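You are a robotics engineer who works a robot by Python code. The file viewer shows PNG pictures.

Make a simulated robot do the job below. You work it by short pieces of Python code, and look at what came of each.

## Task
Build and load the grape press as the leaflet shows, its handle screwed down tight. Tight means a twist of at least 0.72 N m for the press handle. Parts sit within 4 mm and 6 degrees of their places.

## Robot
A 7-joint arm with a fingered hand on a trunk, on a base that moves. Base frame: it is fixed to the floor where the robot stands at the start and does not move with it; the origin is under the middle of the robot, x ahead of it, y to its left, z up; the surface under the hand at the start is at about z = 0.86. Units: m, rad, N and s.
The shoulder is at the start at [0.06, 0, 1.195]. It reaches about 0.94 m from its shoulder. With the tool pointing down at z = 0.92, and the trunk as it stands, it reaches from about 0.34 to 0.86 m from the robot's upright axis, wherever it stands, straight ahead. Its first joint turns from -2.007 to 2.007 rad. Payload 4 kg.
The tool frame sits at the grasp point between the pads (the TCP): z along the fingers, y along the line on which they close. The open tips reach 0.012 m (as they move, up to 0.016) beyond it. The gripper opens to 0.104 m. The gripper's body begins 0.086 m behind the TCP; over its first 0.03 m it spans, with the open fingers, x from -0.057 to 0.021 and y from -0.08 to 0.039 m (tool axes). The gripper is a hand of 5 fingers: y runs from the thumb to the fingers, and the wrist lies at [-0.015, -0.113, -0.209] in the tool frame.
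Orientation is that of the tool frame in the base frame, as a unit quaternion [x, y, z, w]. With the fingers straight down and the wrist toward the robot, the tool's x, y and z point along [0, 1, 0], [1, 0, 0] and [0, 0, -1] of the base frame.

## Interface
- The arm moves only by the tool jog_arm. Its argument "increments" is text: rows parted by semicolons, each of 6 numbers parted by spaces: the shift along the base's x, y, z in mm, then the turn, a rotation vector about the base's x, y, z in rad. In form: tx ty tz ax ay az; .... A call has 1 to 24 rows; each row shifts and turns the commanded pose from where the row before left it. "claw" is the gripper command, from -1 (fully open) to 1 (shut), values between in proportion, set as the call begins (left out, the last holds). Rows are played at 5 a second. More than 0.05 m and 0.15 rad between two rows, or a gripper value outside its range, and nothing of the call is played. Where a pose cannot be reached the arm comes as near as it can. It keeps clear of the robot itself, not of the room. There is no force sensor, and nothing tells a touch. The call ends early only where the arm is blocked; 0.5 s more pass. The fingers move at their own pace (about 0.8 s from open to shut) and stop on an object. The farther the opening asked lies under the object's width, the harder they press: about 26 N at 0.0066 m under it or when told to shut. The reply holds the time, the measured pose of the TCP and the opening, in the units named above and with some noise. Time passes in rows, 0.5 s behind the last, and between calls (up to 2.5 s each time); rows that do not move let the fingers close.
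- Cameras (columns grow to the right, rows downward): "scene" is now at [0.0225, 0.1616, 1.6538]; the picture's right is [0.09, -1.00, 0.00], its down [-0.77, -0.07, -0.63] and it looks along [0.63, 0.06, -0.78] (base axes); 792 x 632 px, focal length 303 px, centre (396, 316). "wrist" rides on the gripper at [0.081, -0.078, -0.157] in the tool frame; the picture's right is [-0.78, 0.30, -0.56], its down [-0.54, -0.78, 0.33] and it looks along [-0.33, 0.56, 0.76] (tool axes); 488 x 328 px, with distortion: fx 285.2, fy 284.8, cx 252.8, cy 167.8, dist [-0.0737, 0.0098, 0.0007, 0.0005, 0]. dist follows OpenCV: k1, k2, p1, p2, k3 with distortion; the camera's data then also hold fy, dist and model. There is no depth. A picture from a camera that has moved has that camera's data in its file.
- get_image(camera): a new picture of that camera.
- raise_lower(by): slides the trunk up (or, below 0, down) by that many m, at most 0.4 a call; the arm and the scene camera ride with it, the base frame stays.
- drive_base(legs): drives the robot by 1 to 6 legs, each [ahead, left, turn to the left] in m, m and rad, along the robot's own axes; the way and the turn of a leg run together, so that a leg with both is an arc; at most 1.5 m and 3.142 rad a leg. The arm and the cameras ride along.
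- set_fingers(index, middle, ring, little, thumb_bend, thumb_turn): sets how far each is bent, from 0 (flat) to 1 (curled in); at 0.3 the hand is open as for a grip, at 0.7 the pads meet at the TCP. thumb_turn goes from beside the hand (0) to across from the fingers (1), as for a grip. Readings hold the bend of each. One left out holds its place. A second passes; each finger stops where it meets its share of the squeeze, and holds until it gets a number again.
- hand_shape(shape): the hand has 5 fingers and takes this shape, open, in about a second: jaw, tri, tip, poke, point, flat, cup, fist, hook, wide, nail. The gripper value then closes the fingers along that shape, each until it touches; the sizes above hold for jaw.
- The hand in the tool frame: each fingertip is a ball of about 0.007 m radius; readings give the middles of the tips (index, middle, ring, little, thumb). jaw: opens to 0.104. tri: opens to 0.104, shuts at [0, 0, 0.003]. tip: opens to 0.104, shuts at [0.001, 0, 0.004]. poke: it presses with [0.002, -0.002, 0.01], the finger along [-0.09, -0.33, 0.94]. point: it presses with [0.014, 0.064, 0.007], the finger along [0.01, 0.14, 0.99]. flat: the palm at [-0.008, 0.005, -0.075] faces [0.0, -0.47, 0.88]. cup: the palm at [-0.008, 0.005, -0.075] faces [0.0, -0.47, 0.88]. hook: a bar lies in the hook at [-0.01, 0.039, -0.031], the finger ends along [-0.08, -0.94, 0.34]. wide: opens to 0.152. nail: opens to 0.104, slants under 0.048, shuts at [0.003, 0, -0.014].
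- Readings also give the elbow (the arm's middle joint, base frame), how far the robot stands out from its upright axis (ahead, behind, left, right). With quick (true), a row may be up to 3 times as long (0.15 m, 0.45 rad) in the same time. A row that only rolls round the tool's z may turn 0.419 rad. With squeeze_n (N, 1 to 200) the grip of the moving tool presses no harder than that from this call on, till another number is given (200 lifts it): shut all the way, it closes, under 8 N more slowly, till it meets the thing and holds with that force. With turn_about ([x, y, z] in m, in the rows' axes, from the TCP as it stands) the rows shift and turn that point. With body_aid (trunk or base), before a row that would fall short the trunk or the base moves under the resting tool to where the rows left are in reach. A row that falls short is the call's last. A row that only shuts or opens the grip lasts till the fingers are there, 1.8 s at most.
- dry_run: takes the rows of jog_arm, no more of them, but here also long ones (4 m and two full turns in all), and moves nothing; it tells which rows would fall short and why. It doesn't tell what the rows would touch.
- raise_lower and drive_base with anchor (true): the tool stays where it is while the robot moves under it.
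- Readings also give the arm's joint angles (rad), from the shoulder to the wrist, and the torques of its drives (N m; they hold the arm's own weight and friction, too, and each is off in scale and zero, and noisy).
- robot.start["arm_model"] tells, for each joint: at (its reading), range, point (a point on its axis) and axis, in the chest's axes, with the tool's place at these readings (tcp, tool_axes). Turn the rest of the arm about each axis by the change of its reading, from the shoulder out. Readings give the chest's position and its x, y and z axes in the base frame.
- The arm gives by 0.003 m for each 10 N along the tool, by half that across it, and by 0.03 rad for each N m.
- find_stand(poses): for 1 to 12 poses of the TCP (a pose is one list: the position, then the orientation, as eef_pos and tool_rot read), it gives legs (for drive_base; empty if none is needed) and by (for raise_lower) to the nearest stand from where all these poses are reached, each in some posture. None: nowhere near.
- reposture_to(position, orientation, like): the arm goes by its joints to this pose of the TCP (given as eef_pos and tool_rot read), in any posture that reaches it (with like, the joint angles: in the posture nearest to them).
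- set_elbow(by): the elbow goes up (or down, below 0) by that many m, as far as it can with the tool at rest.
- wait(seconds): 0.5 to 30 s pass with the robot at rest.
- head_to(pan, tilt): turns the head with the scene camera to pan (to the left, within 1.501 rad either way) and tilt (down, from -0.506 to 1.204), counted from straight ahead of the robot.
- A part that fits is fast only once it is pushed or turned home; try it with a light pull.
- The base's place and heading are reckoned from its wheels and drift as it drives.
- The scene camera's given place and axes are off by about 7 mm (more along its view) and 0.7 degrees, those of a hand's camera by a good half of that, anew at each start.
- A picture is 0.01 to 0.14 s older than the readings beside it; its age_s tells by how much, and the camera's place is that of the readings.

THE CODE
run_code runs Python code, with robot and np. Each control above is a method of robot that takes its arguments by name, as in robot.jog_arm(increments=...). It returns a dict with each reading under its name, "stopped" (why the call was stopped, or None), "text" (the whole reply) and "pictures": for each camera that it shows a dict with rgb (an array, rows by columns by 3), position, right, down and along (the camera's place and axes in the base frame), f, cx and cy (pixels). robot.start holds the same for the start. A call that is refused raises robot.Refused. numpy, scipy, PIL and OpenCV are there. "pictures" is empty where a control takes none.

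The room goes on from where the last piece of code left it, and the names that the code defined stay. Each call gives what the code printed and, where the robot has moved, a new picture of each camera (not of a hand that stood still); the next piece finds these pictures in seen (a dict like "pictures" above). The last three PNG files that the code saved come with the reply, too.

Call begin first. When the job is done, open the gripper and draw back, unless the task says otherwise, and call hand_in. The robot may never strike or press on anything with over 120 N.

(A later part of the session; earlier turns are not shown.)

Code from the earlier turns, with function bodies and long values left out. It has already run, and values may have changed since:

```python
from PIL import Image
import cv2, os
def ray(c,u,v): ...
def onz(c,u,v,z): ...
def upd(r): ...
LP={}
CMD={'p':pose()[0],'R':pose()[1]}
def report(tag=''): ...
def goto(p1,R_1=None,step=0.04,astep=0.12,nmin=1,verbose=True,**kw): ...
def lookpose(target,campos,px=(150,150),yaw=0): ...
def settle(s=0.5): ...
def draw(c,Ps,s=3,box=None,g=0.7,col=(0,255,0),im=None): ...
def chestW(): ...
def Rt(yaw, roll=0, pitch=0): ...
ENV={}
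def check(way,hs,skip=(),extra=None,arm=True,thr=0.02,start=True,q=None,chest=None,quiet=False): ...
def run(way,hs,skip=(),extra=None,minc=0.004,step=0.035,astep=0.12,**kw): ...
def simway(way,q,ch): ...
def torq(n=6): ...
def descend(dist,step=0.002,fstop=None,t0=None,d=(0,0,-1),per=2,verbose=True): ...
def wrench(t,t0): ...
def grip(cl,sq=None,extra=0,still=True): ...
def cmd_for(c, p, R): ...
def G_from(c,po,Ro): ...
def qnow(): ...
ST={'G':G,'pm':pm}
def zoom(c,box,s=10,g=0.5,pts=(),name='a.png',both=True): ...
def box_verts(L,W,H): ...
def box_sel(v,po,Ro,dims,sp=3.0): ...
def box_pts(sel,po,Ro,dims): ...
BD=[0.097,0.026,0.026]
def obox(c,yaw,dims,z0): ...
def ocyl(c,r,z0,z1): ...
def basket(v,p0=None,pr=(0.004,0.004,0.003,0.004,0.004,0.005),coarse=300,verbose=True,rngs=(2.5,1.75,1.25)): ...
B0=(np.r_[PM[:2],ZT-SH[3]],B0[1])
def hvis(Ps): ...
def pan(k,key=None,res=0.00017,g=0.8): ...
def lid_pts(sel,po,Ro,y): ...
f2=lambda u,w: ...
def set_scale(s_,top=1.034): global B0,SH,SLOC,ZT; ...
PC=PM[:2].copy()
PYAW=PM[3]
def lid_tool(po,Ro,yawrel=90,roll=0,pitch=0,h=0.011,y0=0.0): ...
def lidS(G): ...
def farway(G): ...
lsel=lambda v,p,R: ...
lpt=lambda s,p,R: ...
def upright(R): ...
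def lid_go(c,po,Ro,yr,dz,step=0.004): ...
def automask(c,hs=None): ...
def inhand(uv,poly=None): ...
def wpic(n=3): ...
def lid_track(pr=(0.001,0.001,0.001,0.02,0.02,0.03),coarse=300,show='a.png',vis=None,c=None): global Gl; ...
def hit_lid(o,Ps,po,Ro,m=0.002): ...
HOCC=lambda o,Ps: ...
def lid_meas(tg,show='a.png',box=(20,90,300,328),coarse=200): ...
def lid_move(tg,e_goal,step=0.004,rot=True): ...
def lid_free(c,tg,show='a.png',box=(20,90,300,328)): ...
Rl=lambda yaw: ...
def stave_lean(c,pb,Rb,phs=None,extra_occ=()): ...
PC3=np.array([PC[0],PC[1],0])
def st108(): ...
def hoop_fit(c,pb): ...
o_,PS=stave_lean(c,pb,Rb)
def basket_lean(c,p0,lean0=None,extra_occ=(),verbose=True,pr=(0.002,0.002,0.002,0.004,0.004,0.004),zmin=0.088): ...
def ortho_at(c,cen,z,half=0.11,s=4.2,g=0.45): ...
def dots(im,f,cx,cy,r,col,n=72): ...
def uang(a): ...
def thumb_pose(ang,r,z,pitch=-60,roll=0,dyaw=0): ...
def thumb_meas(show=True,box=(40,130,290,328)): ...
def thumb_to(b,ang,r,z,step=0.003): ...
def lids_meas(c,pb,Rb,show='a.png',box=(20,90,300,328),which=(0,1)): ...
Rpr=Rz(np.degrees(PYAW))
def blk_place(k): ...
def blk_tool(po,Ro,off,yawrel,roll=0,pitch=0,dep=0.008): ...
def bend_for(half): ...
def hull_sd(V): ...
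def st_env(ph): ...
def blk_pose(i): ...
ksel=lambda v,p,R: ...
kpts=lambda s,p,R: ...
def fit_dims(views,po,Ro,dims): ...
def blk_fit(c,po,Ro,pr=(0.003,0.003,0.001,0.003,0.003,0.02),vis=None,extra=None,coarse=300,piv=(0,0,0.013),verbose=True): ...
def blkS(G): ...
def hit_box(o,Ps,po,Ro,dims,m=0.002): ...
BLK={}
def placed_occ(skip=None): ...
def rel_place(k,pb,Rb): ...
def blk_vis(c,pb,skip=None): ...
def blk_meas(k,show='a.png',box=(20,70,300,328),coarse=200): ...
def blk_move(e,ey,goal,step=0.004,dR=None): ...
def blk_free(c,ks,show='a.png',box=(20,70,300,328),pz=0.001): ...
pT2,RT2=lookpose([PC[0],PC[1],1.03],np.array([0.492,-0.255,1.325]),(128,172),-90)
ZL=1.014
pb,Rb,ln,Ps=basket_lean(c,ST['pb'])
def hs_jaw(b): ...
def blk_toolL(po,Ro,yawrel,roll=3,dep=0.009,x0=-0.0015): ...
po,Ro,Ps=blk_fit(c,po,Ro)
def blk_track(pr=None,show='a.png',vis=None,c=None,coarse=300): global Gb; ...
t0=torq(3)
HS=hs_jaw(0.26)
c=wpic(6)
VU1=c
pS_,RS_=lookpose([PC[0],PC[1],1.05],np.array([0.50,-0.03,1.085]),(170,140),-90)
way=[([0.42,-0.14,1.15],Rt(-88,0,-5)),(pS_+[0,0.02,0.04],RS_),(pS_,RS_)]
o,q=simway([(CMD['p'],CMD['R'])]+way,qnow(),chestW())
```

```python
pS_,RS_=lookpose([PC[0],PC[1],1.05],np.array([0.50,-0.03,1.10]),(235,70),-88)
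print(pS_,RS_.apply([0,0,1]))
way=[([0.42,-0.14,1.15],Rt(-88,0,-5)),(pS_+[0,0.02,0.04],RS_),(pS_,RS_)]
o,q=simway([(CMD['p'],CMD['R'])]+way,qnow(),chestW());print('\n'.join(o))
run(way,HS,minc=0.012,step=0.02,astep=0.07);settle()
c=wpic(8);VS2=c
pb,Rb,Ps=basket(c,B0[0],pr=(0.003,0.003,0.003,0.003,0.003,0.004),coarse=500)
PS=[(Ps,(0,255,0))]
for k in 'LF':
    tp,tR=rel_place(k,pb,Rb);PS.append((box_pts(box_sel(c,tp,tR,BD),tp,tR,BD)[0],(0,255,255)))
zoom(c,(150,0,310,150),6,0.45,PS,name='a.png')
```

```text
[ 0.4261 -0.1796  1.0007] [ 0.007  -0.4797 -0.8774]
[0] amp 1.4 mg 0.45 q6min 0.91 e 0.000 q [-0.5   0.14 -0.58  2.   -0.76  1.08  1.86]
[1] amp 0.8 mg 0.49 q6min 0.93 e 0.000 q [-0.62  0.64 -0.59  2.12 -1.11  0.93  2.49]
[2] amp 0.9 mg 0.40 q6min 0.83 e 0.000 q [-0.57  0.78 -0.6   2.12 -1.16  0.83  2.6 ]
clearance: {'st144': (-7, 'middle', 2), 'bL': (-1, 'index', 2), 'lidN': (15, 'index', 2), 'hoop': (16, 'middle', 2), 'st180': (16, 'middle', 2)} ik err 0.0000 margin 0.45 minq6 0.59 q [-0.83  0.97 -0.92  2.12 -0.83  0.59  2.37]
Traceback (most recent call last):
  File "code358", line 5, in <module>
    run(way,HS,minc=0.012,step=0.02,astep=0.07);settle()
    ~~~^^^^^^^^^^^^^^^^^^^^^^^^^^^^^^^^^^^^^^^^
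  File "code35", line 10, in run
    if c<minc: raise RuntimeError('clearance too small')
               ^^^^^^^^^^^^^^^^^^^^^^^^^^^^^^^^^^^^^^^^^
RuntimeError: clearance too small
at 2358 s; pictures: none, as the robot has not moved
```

```python
pS_,RS_=lookpose([PC[0],PC[1],1.05],np.array([0.50,0.035,1.11]),(225,80),-86)
print(pS_,RS_.apply([0,0,1]))
run([([0.43,-0.12,1.14],Rt(-88,0,-5))],HS,minc=0.012,step=0.02,astep=0.07)
r=upd(robot.set_elbow(by=-0.06));print(r['joint angles'],r['elbow']);report()
way=[(pS_+[0,0.02,0.04],RS_),(pS_,RS_)]
o,q=simway([(CMD['p'],CMD['R'])]+way,qnow(),chestW());print('\n'.join(o))
run(way,HS,minc=0.012,step=0.02,astep=0.07);settle()
c=wpic(8);VS2=c
pb,Rb,Ps=basket(c,B0[0],pr=(0.003,0.003,0.003,0.003,0.003,0.004),coarse=500)
PS=[(Ps,(0,255,0))]
for k in 'LF':
    tp,tR=rel_place(k,pb,Rb);PS.append((box_pts(box_sel(c,tp,tR,BD),tp,tR,BD)[0],(0,255,255)))
zoom(c,(160,10,290,150),7.5,0.45,PS,name='a.png')
```

```text
[ 0.4254 -0.1202  1.0202] [-0.0025 -0.5274 -0.8496]
clearance: {} ik err 0.0000 margin 0.49 minq6 0.91 q [-0.63  0.2  -0.67  1.99 -0.71  1.07  1.88]
 cmd [ 0.43 -0.12  1.14] err mm [ 0. -2.  5.] deg [ 0.  -0.2  0.1] w 0.1126 q [-0.52  0.17 -0.56  1.99 -0.74  1.09  1.89]
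[-1.182, 0.602, -1.503, 1.988, -0.126, 0.878, 1.368] [0.1881, 0.2825, 1.4733]
 cmd [ 0.43 -0.12  1.14] err mm [ 0.2 -1.8  5.1] deg [ 0.  -0.2  0.3] w 0.1126 q [-1.18  0.6  -1.5   1.99 -0.13  0.88  1.37]
[0] amp 0.5 mg 0.57 q6min 0.74 e 0.000 q [-1.27  1.19 -1.31  2.08 -0.11  0.74  1.72]
[1] amp 0.8 mg 0.57 q6min 0.64 e 0.000 q [-1.19  1.27 -1.22  2.08 -0.07  0.64  1.77]
clearance: {} ik err 0.0000 margin 0.57 minq6 0.64 q [-1.2   1.28 -1.23  2.08 -0.05  0.64  1.75]
 cmd [ 0.4254 -0.1202  1.0202] err mm [ 1.  -3.2  3.6] deg [-0.2  0.   0.1] w 0.1126 q [-1.2   1.27 -1.24  2.09 -0.07  0.63  1.75]
  basket shift mm [-1.8  0.3 -0.7] rot [ 0.4   0.05 -0.2 ] (290, 371, 0.5)
at 2366 s; pictures: scene, wrist, a.png
```

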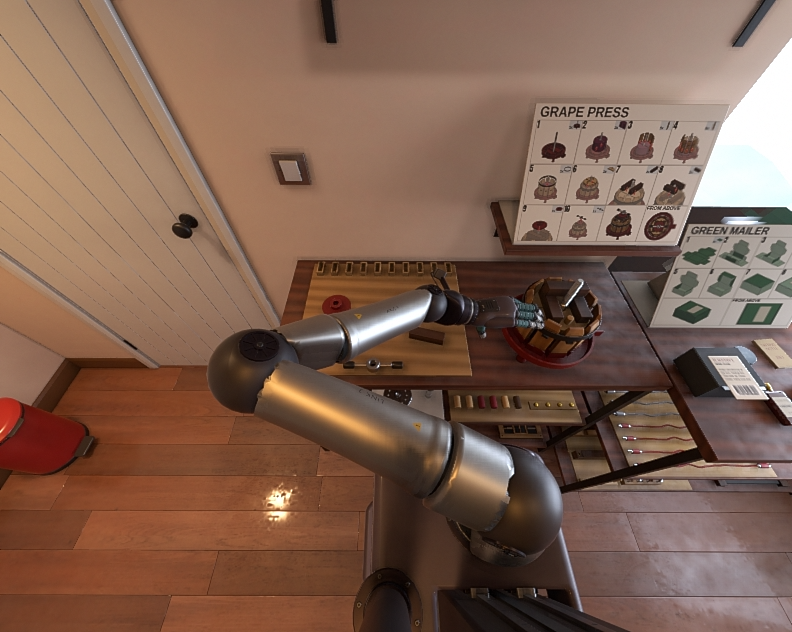

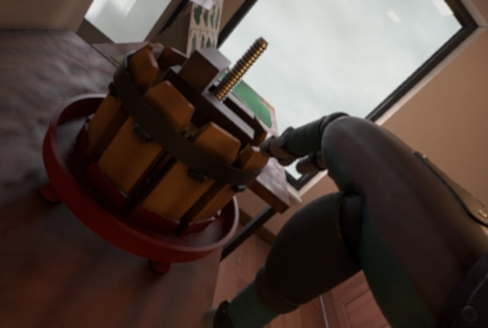

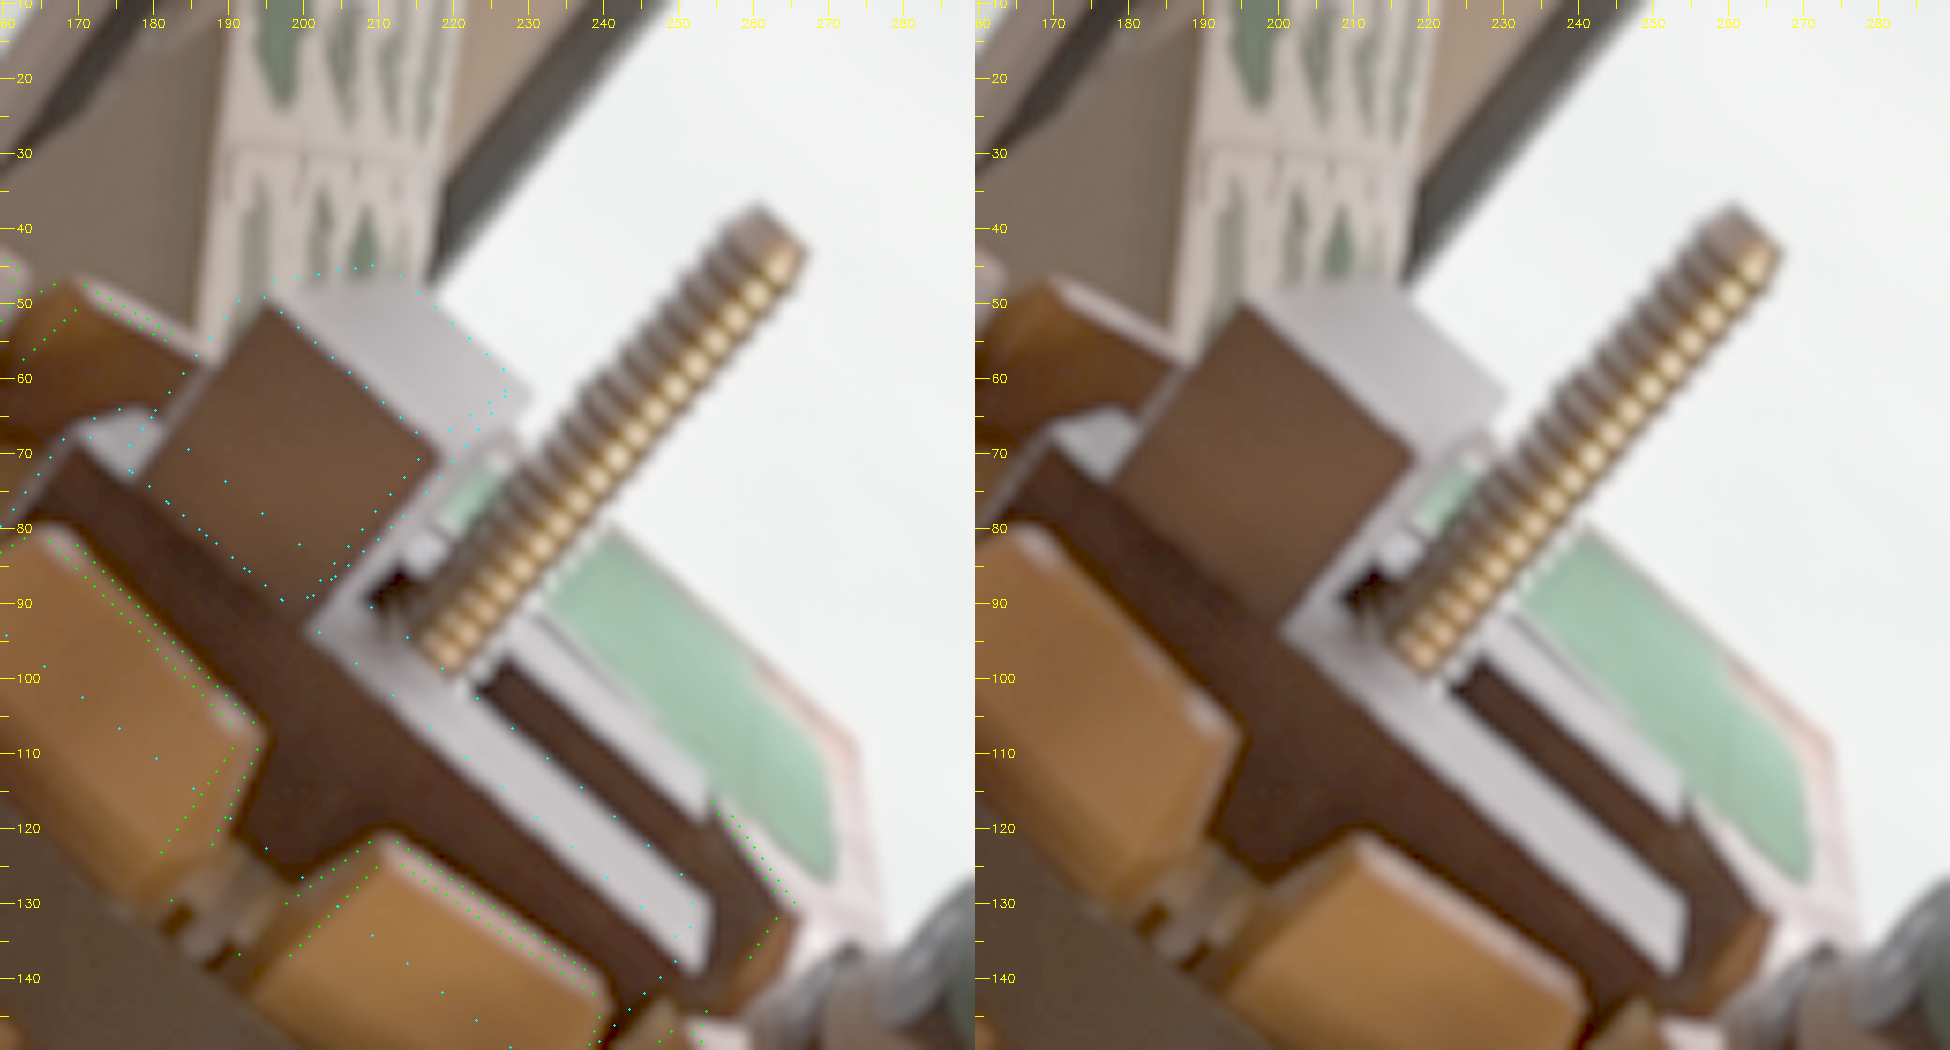

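```python
def ony(c,uv,y):
    d=ray(c,*uv) if False else None
    o=c['position'];p=np.array(onz(c,uv[0],uv[1],o[2]-0.05)) if False else None
    return None
try: d=ray(c,195.5,49.7);print(d)
except Exception as ex: print(ex)
```

```text
(array([0.4989, 0.0307, 1.1101]), array([ 0.1188, -0.9786, -0.1678]))
at 2366 s; pictures: none, as the robot has not moved
```

```python
def ony(c,u,v,y):
    o,d=ray(c,u,v);return o+d*(y-o[1])/d[1]
for uv in [(195.5,49.7),(218.3,70.8),(200.3,93.8),(177.3,73)]:
    p=ony(c,*uv,pb[1]+0.049)-pb+[0,0,B0[0][2]];print('F',uv,np.round(p*1000,1))
for uv in [(252.5,139.5),(169.5,69.3)]:
    p=ony(c,*uv,pb[1]+0.047)-pb+[0,0,B0[0][2]];print('L',uv,np.round(p*1000,1))
for uv in [(260.5,36.3),(267.5,43)]:
    p=ony(c,*uv,pb[1])-pb+[0,0,B0[0][2]];print('rod',uv,np.round(p*1000,1))
# top view with known heights
v=VU1;pbv,Rbv,_=basket(v,B0[0]+[-0.001,0.002,0])
for nm,z,uvs in [('F',1.066,[(125,100.5),(151.5,119.5),(81,216.5),(49,200.5)]),('L',1.0385,[(164,222.5),(148.5,246.5)]),('R',1.0385,[(199,162.5),(183.5,183),(113,105)])]:
    for uv in uvs: print(nm,uv,np.round(Rpr.inv().apply(onz(v,*uv,z+pbv[2]-B0[0][2])-pbv)[:2]*1000,1))
im,f=ortho_at(v,pbv,1.066+pbv[2]-B0[0][2],half=0.075,s=6.2)
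im2,f=ortho_at(v,pbv,1.0385+pbv[2]-B0[0][2],half=0.075,s=6.2)
def rectm(im,f,k,col=(0,255,255)):
    tp,tR=blk_place(k);V=(tp+tR.apply(box_verts(*BD)[:4])-PC3)
    for a,b in zip(V,np.roll(V,1,0)):
        for s in np.linspace(0,1,int(np.linalg.norm(a-b)/0.004)): q=a+(b-a)*s;cv2.circle(im,f(q[0],q[1]),9,col,-1,cv2.LINE_AA,3)
rectm(im,f,'F');rectm(im,f,'N');rectm(im2,f,'L');rectm(im2,f,'R')
Image.fromarray(np.hstack([im,im2])).save('a.png')
```

```text
F (195.5, 49.7) [  39.8   49.  1066.3]
F (218.3, 70.8) [  14.    49.  1065.6]
F (200.3, 93.8) [  13.5   49.  1039. ]
F (177.3, 73) [  40.2   49.  1040. ]
L (252.5, 139.5) [ -51.5   47.  1037.3]
L (169.5, 69.3) [  47.6   47.  1037.5]
rod (260.5, 36.3) [   4.8    0.  1111.1]
rod (267.5, 43) [  -4.7    0.  1111.2]
  basket shift mm [-1.4  1.9 -0.4] rot [0.07 0.61 0.09] (652, 781, 0.51)
F (125, 100.5) [ 39.  -50.5]
F (151.5, 119.5) [ 11.9 -49.9]
F (81, 216.5) [12.6 49. ]
F (49, 200.5) [38.7 50.1]
L (164, 222.5) [-51.4  21. ]
L (148.5, 246.5) [-50.8  47.1]
R (199, 162.5) [-49.2 -48.1]
R (183.5, 183) [-47.  -21.6]
R (113, 105) [ 49.2 -47.8]
at 2366 s; pictures: a.png
```

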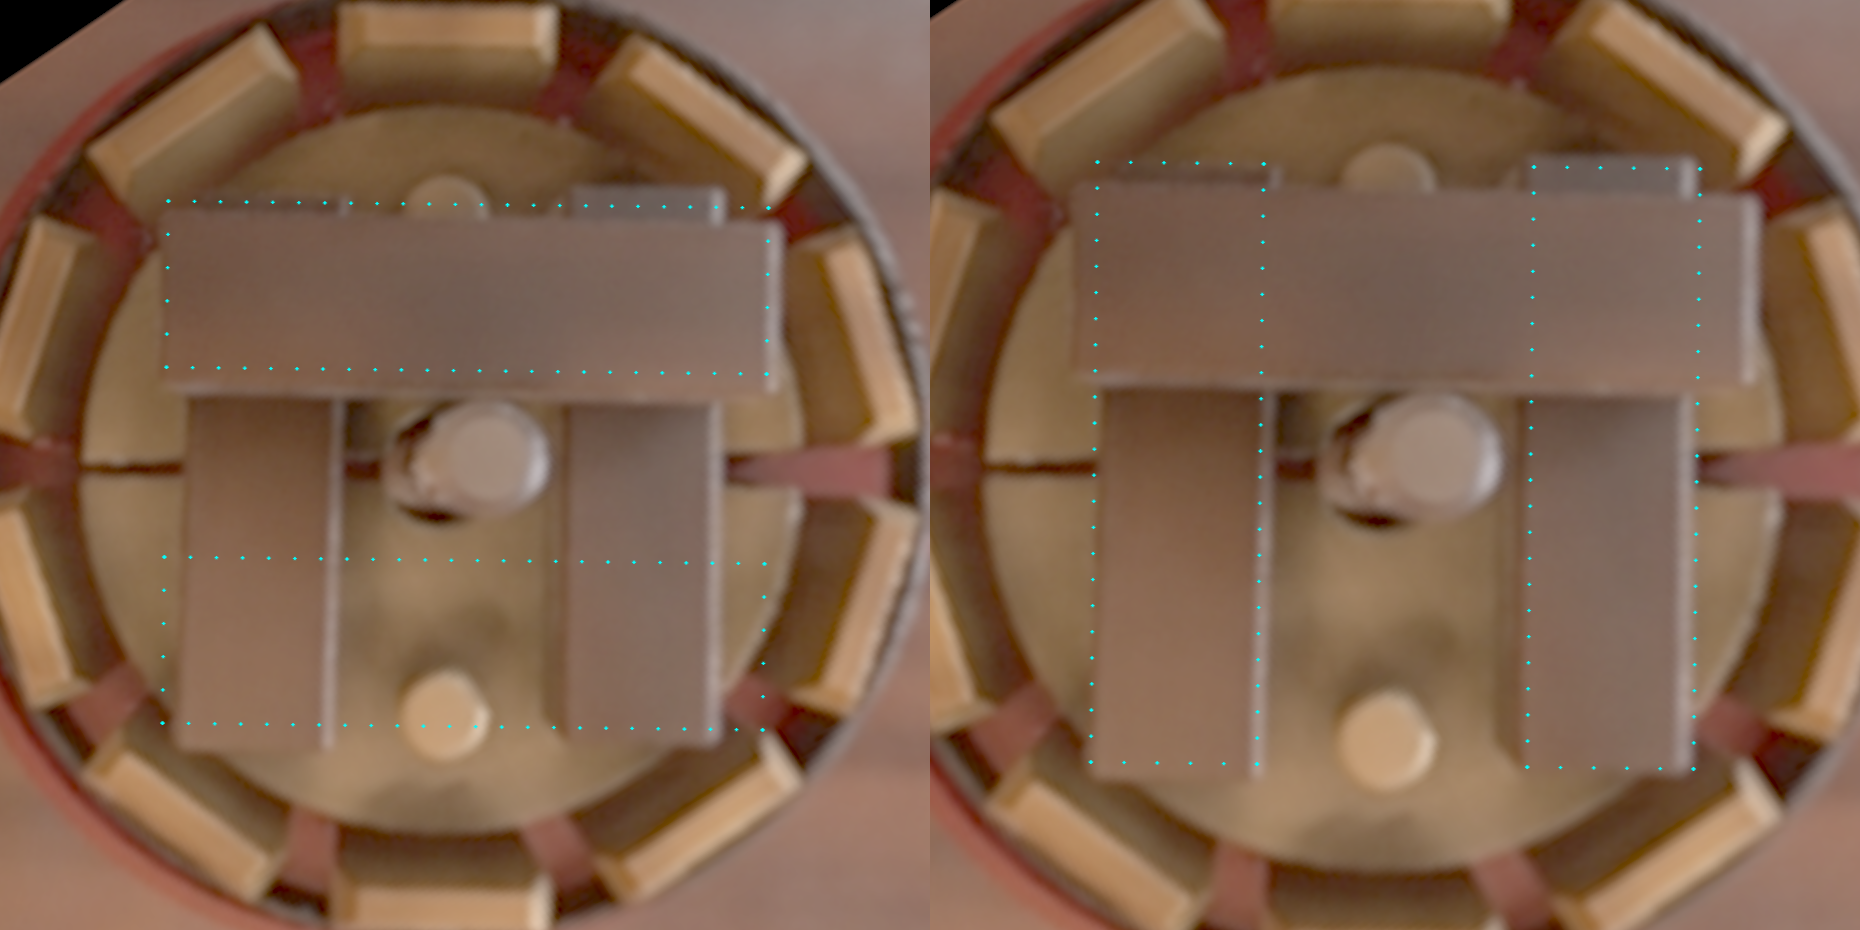

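```python
BD[:]=[0.0995,0.0267,0.0268];ZL=1.0117
im=np.asarray(pan((2,3),'top',res=0.00006,g=0.55)).astype(np.uint8);print(im.shape)
cx,cy=int(236/640*im.shape[1]),int(259/556*im.shape[0])
a=im[cy-480:cy+480,cx-480:cx+480].copy()
a=np.clip((a.astype(float)-a.min())*255/(np.percentile(a,99)-a.min()),0,255).astype(np.uint8)
g=a.copy()
for k in range(0,960,20):
    cv2.line(g,(k,0),(k,14 if k%100==0 else 7),(0,255,255),1);cv2.line(g,(0,k),(14 if k%100==0 else 7,k),(0,255,255),1)
    if k%100==0: cv2.putText(g,str(k),(k-10,28),0,0.4,(0,255,255),1);cv2.putText(g,str(k),(16,k+4),0,0.4,(0,255,255),1)
Image.fromarray(g).save('a.png');TOPV=a;print(LP.keys())
```

```text
(1566, 1800, 3)
dict_keys([(1, 0), (1, 1), (1, 2), (1, 3), (0, 3), (0, 2), (0, 1), (0, 0), (2, 0), (2, 1), (2, 2), (2, 3), 'top', '3'])
at 2366 s; pictures: a.png
```

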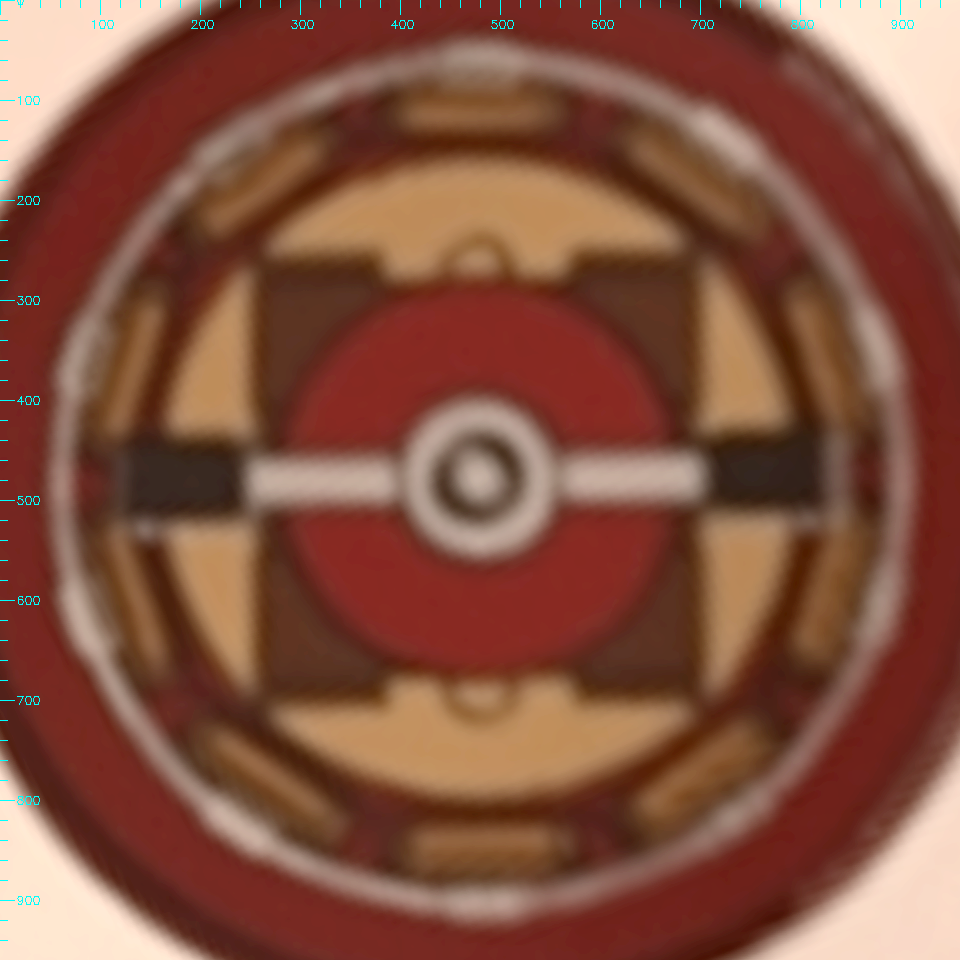

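```python
raw=np.asarray(pan((2,3),'top',res=0.00006,g=1.0)).astype(float)[cy-480:cy+480,cx-480:cx+480]
G_=raw[...,1]
def edge(prof,lo,hi):
    p=prof[lo:hi];d=np.abs(np.gradient(cv2.GaussianBlur(p[None].astype(np.float32),(0,0),1.5)[0]));k=d.argmax();m=d>0.5*d[k]
    idx=np.arange(len(p));m&=np.abs(idx-k)<14;return lo+(idx[m]*d[m]).sum()/d[m].sum()
E={}
for nm,sl in [('lowEndL',slice(300,360)),('lowEndR',slice(595,655)),('upL',slice(405,435)),('upR',slice(528,552))]:
    p=G_[:,sl].mean(1);E[nm]=(edge(p,235,300),edge(p,655,725))
for nm,sl in [('outerTop',slice(330,410)),('outerBot',slice(545,625))]:
    p=G_[sl].mean(0);E[nm]=(edge(p,225,285),edge(p,675,730))
for nm,sl in [('innerTop',slice(261,271)),('innerBot',slice(685,695))]:
    p=G_[sl].mean(0);E[nm]=(edge(p,360,410),edge(p,550,600))
for k,v in E.items(): print(k,np.round(v,1),'span %.1f mid %.1f'%(v[1]-v[0],(v[0]+v[1])/2))
p=raw[:,440:520,0].mean(1)
for lo,hi in((85,135),(822,878)):
    w=np.clip(raw[lo:hi,440:520,1].mean(1)-raw[lo:hi,440:520,1].mean(1).min(),0,None)**2;print('stave',lo+(np.arange(hi-lo)*w).sum()/w.sum())
a=np.asarray(pan((2,0),res=0.0001,g=0.7));b=np.asarray(pan((2,2),res=0.0001,g=0.55))
Image.fromarray(np.hstack([a[300:900,100:950],b[0:600,100:950]]).astype(np.uint8)).save('a.png')
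```

```text
lowEndL [251.  707.5] span 456.5 mid 479.2
lowEndR [248.4 703.6] span 455.1 mid 476.0
upL [276.6 679.9] span 403.3 mid 478.3
upR [275.1 679.4] span 404.4 mid 477.3
outerTop [248.1 703.9] span 455.7 mid 476.0
outerBot [251.6 706.4] span 454.8 mid 479.0
innerTop [383.4 567. ] span 183.6 mid 475.2
innerBot [388.  571.7] span 183.7 mid 479.9
stave 106.82780475758575
stave 844.552250491773
at 2366 s; pictures: a.png
```

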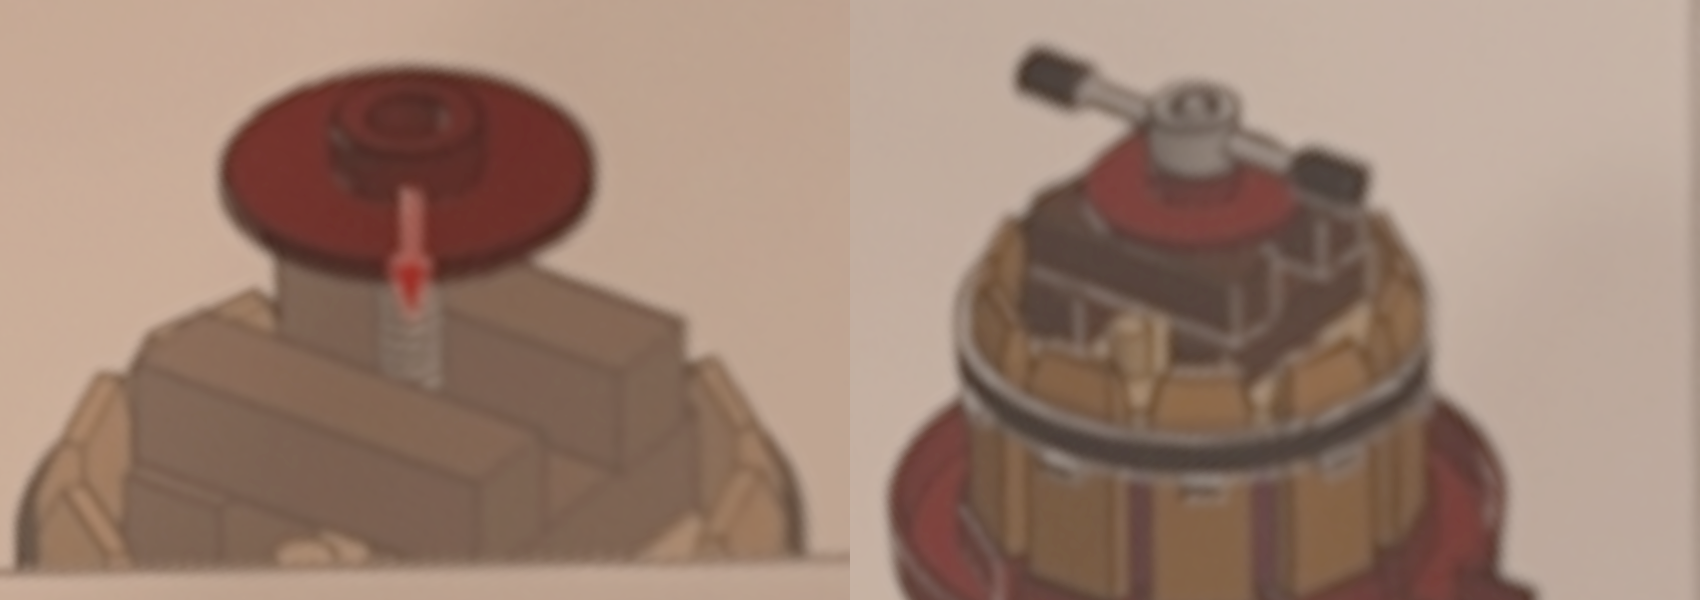

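```python
BX=0.0301;BY=0.0349
for k in 'LR': BLK[k]=blk_place(k);ENV['b'+k]=obox(BLK[k][0][:2],PYAW,BD,ZL)
pF=blk_place('F');BLK['F']=(pF[0]+[-0.0038,0,0],pF[1]);ENV['bF']=obox(BLK['F'][0][:2],PYAW+np.pi/2,BD,ZL+BD[2])
ENV['rod']=ocyl(PC,0.0085,0.9,1.112)
ST['pb']=B0[0]+[-0.001,0.002,0]
blk_free(VU1,['L','R','F'],show=None,pz=0.0007)
grip(-0.56,200);HS=hs_jaw(0.24)
pg,Rg=blk_toolL(*BLK['F'],180,dep=0.010)
way=[(CMD['p']+[0,0.03,0.06],CMD['R']),([0.45,-0.12,1.14],Rt(-88,0,-5)),(pg+[0,0.06,0.082],Rg),(pg+[0,0.003,0.075],Rg),(pg+[0,0.003,0.035],Rg)]
o,q=simway([(CMD['p'],CMD['R'])]+way+[(pg,Rg)],qnow(),chestW());print('\n'.join(o))
run(way,HS,minc=0.01,step=0.02,astep=0.06);settle()
c=wpic(6);blk_free(c,['L','R','F'],box=(80,70,360,328),pz=0.0007)
```

```text
basket shift mm [-1.4  1.9 -0.4] rot [0.05 0.49 0.09] (656, 783, 0.51)
  block L - place mm [-1.8 -1.6  0.2] deg [ 0.   0.  -1.7] 42
  block R - place mm [ 0.4  1.7 -0.3] deg [-0.  -0.  -0.9] 47
  block F - place mm [-4.8 -0.6  1.2] deg [-0.   0.1 -0.4] 79
grip w 0.1134 [0.27, 0.26, 0.25, 0.23, 0.11, 0.97] [[5.1, 61.9, 0.9], [-11.4, 67.8, 0.6], [-28.7, 67.7, -3.6], [-43.1, 62.1, -21.8], [0.9, -66.8, -2.1]]
[0] amp 0.8 mg 0.57 q6min 0.67 e 0.000 q [-1.31  1.15 -1.36  2.07 -0.13  0.8   1.68]
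[1] amp 0.7 mg 0.60 q6min 0.79 e 0.000 q [-1.09  0.65 -1.42  1.92 -0.08  0.89  1.36]
[2] amp 1.8 mg 0.75 q6min 0.86 e 0.000 q [-0.55  0.69 -1.16  1.64  0.06  0.87  1.17]
[3] amp 1.7 mg 1.00 q6min 0.81 e 0.000 q [-0.37  0.71 -1.09  1.58  0.1   0.81  1.06]
[4] amp 0.7 mg 1.03 q6min 0.72 e 0.000 q [-0.35  0.77 -1.05  1.63  0.13  0.72  1.08]
[5] amp 0.6 mg 1.00 q6min 0.65 e 0.000 q [-0.32  0.82 -1.01  1.65  0.16  0.65  1.1 ]
clearance: {} ik err 0.0000 margin 0.57 minq6 0.65 q [-0.34  0.76 -1.04  1.63  0.11  0.72  1.1 ]
 cmd [ 0.5191 -0.2764  1.095 ] err mm [ 0.5 -2.5  3.9] deg [-0.4 -0.4  0.6] w 0.1134 q [-0.35  0.76 -1.07  1.64  0.13  0.71  1.07]
  basket shift mm [-0.4  3.7  0.9] rot [-0.17  0.33 -0.3 ] (272, 384, 0.47)
  block L - place mm [-1.  -1.6  0.2] deg [ 0.  -0.   0.1] 53
  block R - place mm [1.5 0.3 0.2] deg [-0.   0.1  0.5] 36
  block F - place mm [-3.2 -0.7  0.6] deg [-0.2  0.2 -0.2] 109
at 2379 s; pictures: scene, wrist, a.png
```

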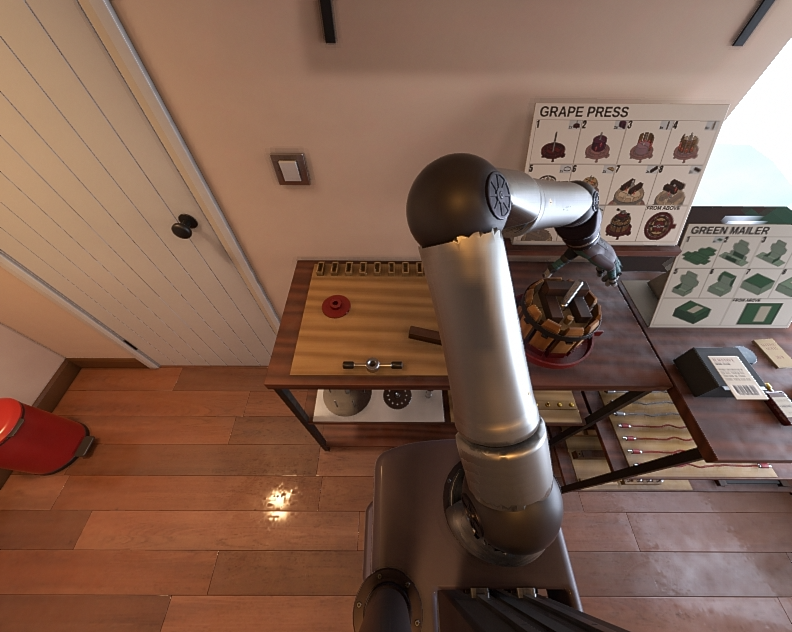

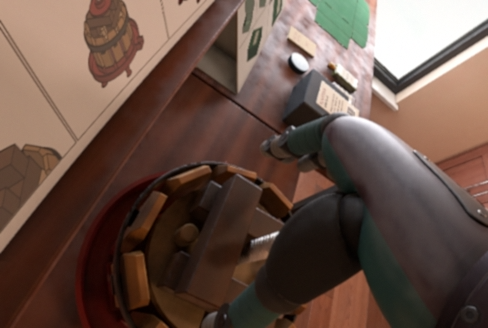

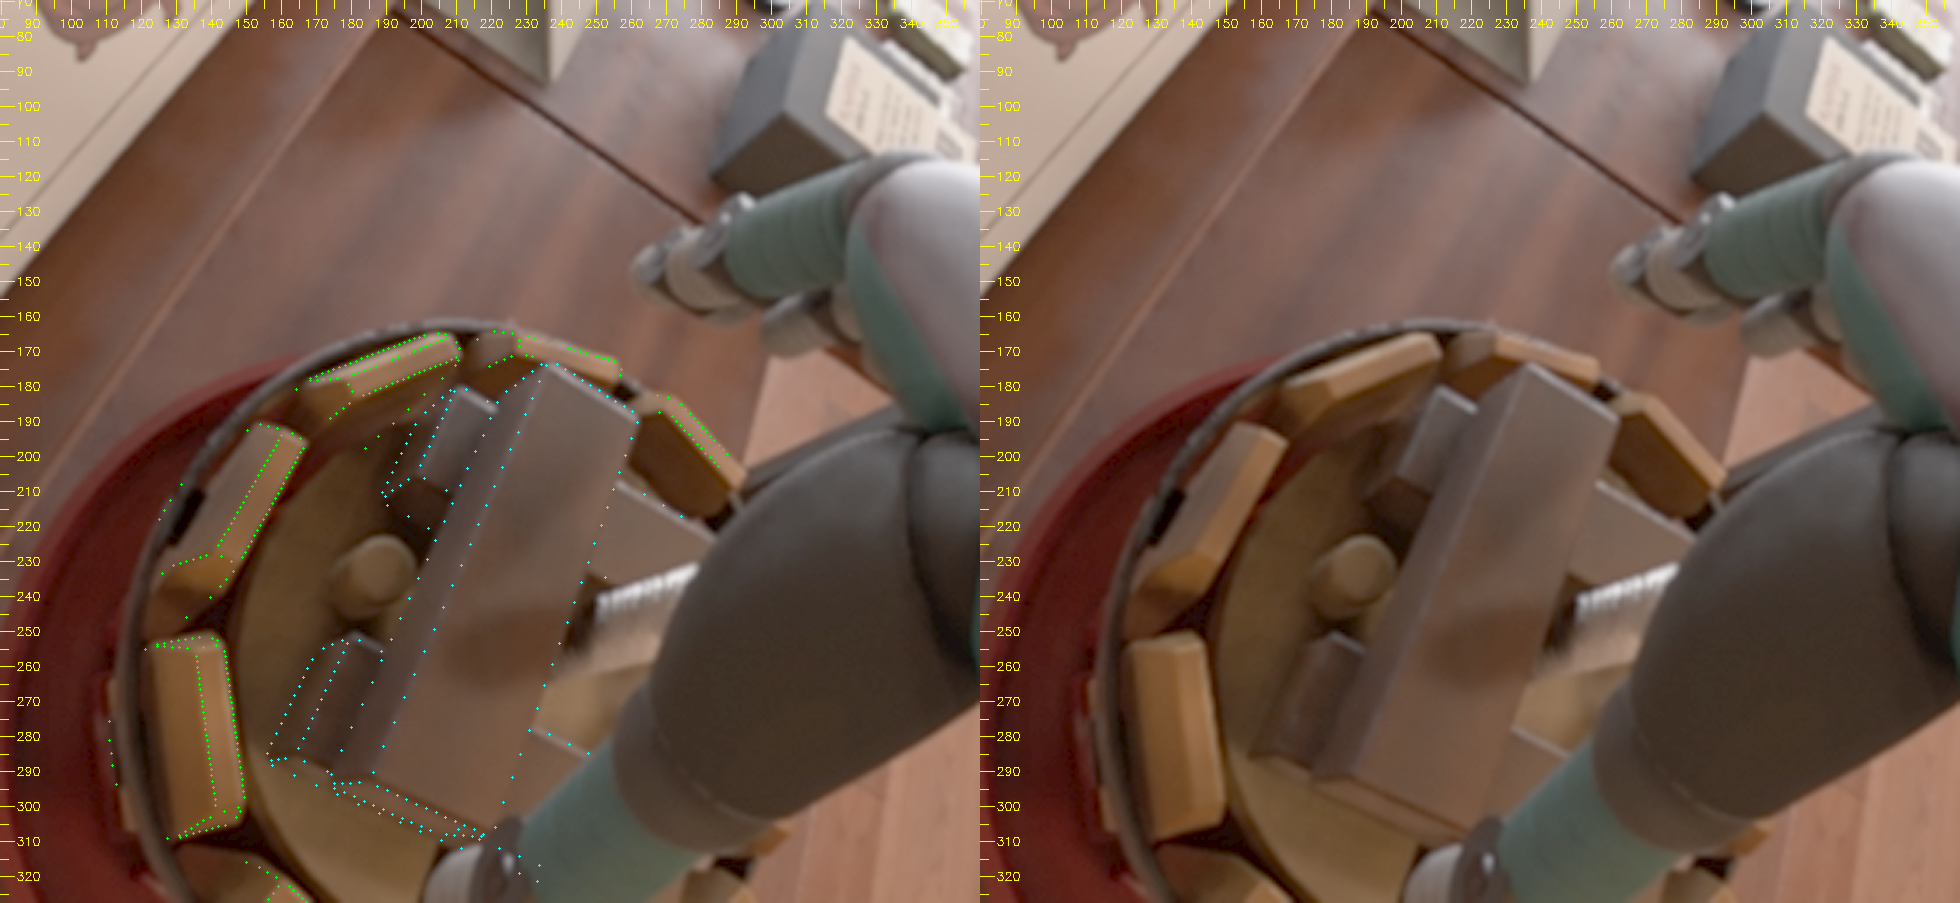

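```python
po,Ro=BLK['F'][0]+ST['pb']-B0[0],BLK['F'][1]
pg,Rg=blk_toolL(po,upright(Ro),180,dep=0.009);pc,_=cmd_for(c,pg,Rg);print(pc-CMD['p'])
goto(pc+[0,0,0.018],Rg,step=0.004,astep=0.03,verbose=False);settle()
t0=torq(3);descend(0.018,0.003,2.5,t0);settle()
c=wpic(5);blk_free(c,['F'],show=None,pz=0.0007)
po,Ro=BLK['F'][0]+ST['pb']-B0[0],BLK['F'][1];Gb=G_from(c,po,Ro);print('tcp in block',Gb[1].inv().apply(np.array([0,0,0.0035])-Gb[0])*1000)
grip(-0.40,8,still=False);settle();grip(-0.2,8)
t0=torq(3)
goto(CMD['p']+[0,0,0.002],step=0.001,verbose=False);settle();print(wrench(torq(2),t0))
goto(CMD['p']+[0.0038,0.0003,0],step=0.001,verbose=False);settle();print(wrench(torq(2),t0))
goto(CMD['p']+[0,0,-0.002],step=0.001,verbose=False);settle();print(wrench(torq(2),t0))
c=wpic(5);blk_free(c,['L','R','F'],box=(80,70,360,328),pz=0.0007)
```

```text
[ 0.0003  0.0019 -0.0375]
descent (mm,F,dz): [(3.0, 0.7, np.float64(6.8)), (6.0, 0.5, np.float64(5.9)), (9.0, 0.2, np.float64(5.7)), (12.0, 0.2, np.float64(4.6)), (15.0, -1.0, np.float64(4.8)), (18.0, -0.2, np.float64(6.6))]
  basket shift mm [-0.7  2.6 -0.8] rot [-0.47  0.3  -0.43] (257, 414, 0.43)
  block F - place mm [-3.8  0.1  0.6] deg [-0.2 -0.5 -0.4] 100
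tcp in block [-0.5806 -2.4902 20.8429]
grip w 0.0973 [0.31, 0.3, 0.29, 0.32, 0.37, 0.97] [[5.6, 57.4, 2.8], [-11.3, 59.3, 3.3], [-27.3, 61.1, -1.4], [-42.8, 54.5, -18.5], [0.2, -57.3, 2.4]]
grip w 0.0954 [0.33, 0.33, 0.38, 0.39, 0.22, 0.98] [[5.4, 56.3, 2.5], [-10.2, 55.7, 3.8], [-27.3, 49.2, 0.2], [-41.7, 47.7, -15.5], [0.0, -57.5, 2.2]]
[ 0.9823 -0.1189 -2.4334]
[-0.2367  0.1969 -1.7312]
[ 0.4309 -0.665  -0.6388]
  basket shift mm [-0.4  3.1  0.5] rot [-0.22  0.36 -0.25] (283, 553, 0.48)
  block L - place mm [-0.7 -2.8 -0.1] deg [-0.1 -0.1  2.3] 67
  block R - place mm [1.4 0.8 0.1] deg [-0.   0.   0.5] 37
  block F - place mm [0.3 0.8 1.1] deg [-0.2 -0.5 -0.6] 68
at 2399 s; pictures: scene, wrist, a.png
```

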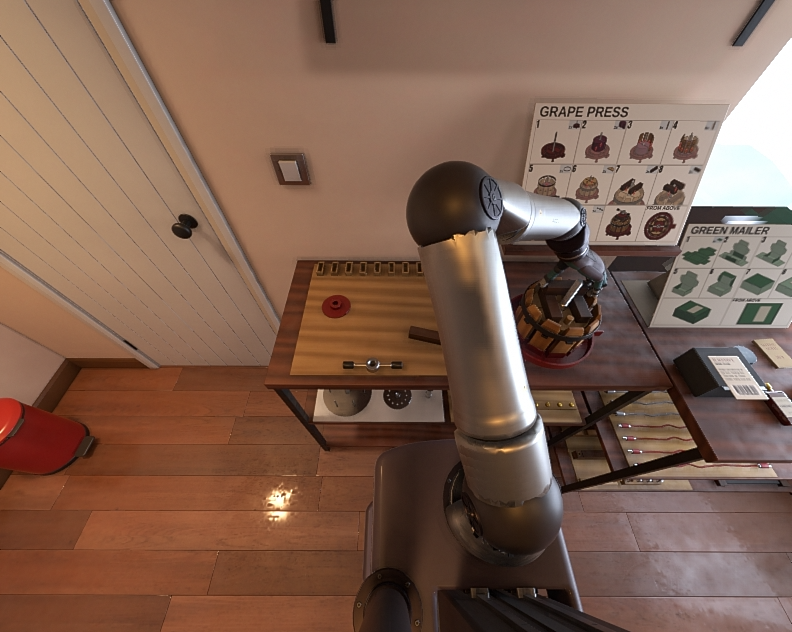

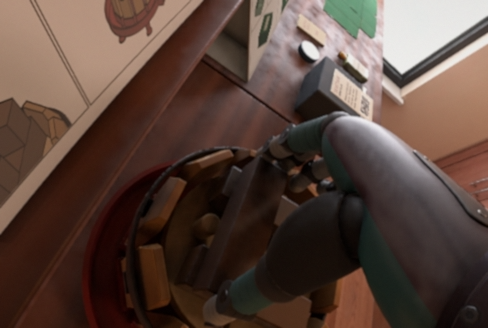

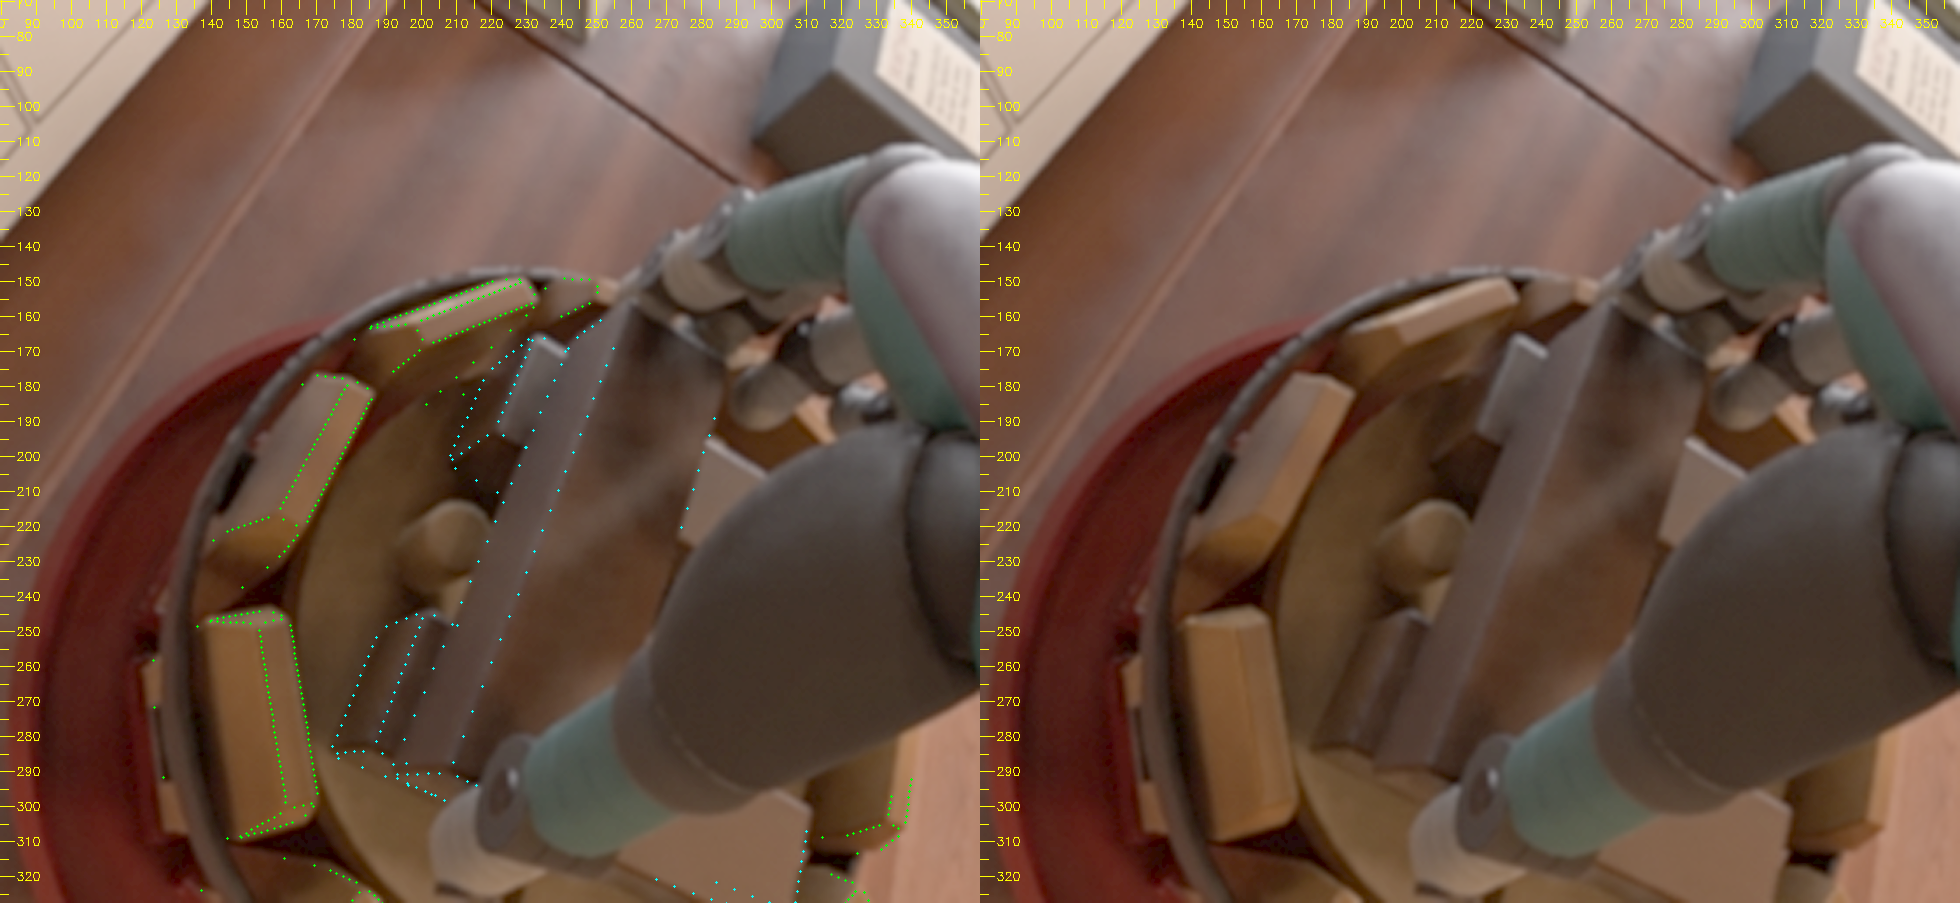

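```python
goto(CMD['p']+[0,0,-0.0004],verbose=False);settle()
grip(-0.56)
goto(CMD['p']+[0,0,0.025],step=0.003,verbose=False)
goto(CMD['p']+[0,0,0.015],step=0.005,verbose=False);settle()
c=wpic(5);blk_free(c,['L','R','F'],show=None,pz=0.0007)
ENV['bF']=obox(BLK['F'][0][:2],PYAW+np.pi/2,BD,ZL+BD[2])
HS=hs_jaw(0.24);ZBk=0.870
pg,Rg=blk_toolL(*blk_pose(1),180)
way=[(CMD['p']+[0,0,0.045],CMD['R']),([0.51,-0.15,1.14],CMD['R']),([0.49,0.03,1.06],Rg),(pg+[0,0,0.06],Rg)]
o,q=simway([(CMD['p'],CMD['R'])]+way+[(pg,Rg)],qnow(),chestW());print('\n'.join(o))
run(way,HS,minc=0.012,step=0.02,astep=0.07);settle()
c=wpic(5)
po,Ro,Ps=blk_fit(c,*blk_pose(1),pr=(0.004,0.004,0.003,0.003,0.003,0.03),coarse=600)
pg,Rg=blk_toolL(po,upright(Ro),180);pc,_=cmd_for(c,pg,Rg)
goto(pc+[0,0,0.025],Rg,step=0.008,astep=0.03,verbose=False);settle()
c=wpic(5);po,Ro,Ps=blk_fit(c,po,Ro,pr=(0.003,0.003,0.003,0.003,0.003,0.02))
Image.fromarray(draw(c,Ps,3,None,g=0.6)).save('a.png')
```

```text
grip w 0.1167 [0.26, 0.26, 0.25, 0.21, 0.1, 0.97] [[6.3, 66.2, -1.9], [-11.0, 65.6, 0.6], [-28.4, 67.3, -3.1], [-43.0, 63.8, -24.6], [-0.2, -66.3, -1.5]]
  basket shift mm [-0.2  3.7  0.1] rot [-0.12  0.33 -0.28] (270, 361, 0.47)
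  block L - place mm [-1.   0.3 -0.4] deg [-0.1 -0.1 -1.3] 51
  block R - place mm [1.6 0.8 0.2] deg [-0.   0.1  0.5] 35
  block F - place mm [0.6 1.7 0.8] deg [-0.1  0.2 -0.5] 107
[0] amp 0.7 mg 1.02 q6min 0.76 e 0.000 q [-0.38  0.71 -1.1   1.57  0.1   0.83  1.07]
[1] amp 1.8 mg 0.94 q6min 0.84 e 0.000 q [-0.78  0.68 -1.24  1.72  0.04  0.92  1.3 ]
[2] amp 0.8 mg 0.81 q6min 0.93 e 0.000 q [-1.1   0.92 -1.18  1.69  0.21  1.19  1.8 ]
[3] amp 0.7 mg 0.83 q6min 1.06 e 0.000 q [-1.07  1.11 -1.01  1.68  0.34  1.06  1.91]
[4] amp 0.8 mg 0.89 q6min 0.98 e 0.000 q [-1.03  1.23 -0.93  1.65  0.4   0.98  1.94]
clearance: {} ik err 0.0000 margin 0.82 minq6 0.73 q [-1.08  1.13 -1.04  1.68  0.37  1.07  1.89]
 cmd [0.4881 0.0612 0.9514] err mm [ 1.7 -3.6  3.8] deg [-0.1 -0.3  0.2] w 0.1167 q [-1.07  1.09 -1.02  1.7   0.32  1.05  1.9 ]
  block [0.4881 0.0567 0.8677] axis elev 0.0 roll 0.0 yaw 75.1 (81, 97, 0.4)
  block [0.4883 0.0569 0.8686] axis elev 0.1 roll -0.0 yaw 75.1 (91, 113, 0.27)
at 2415 s; pictures: scene, wrist, a.png
```

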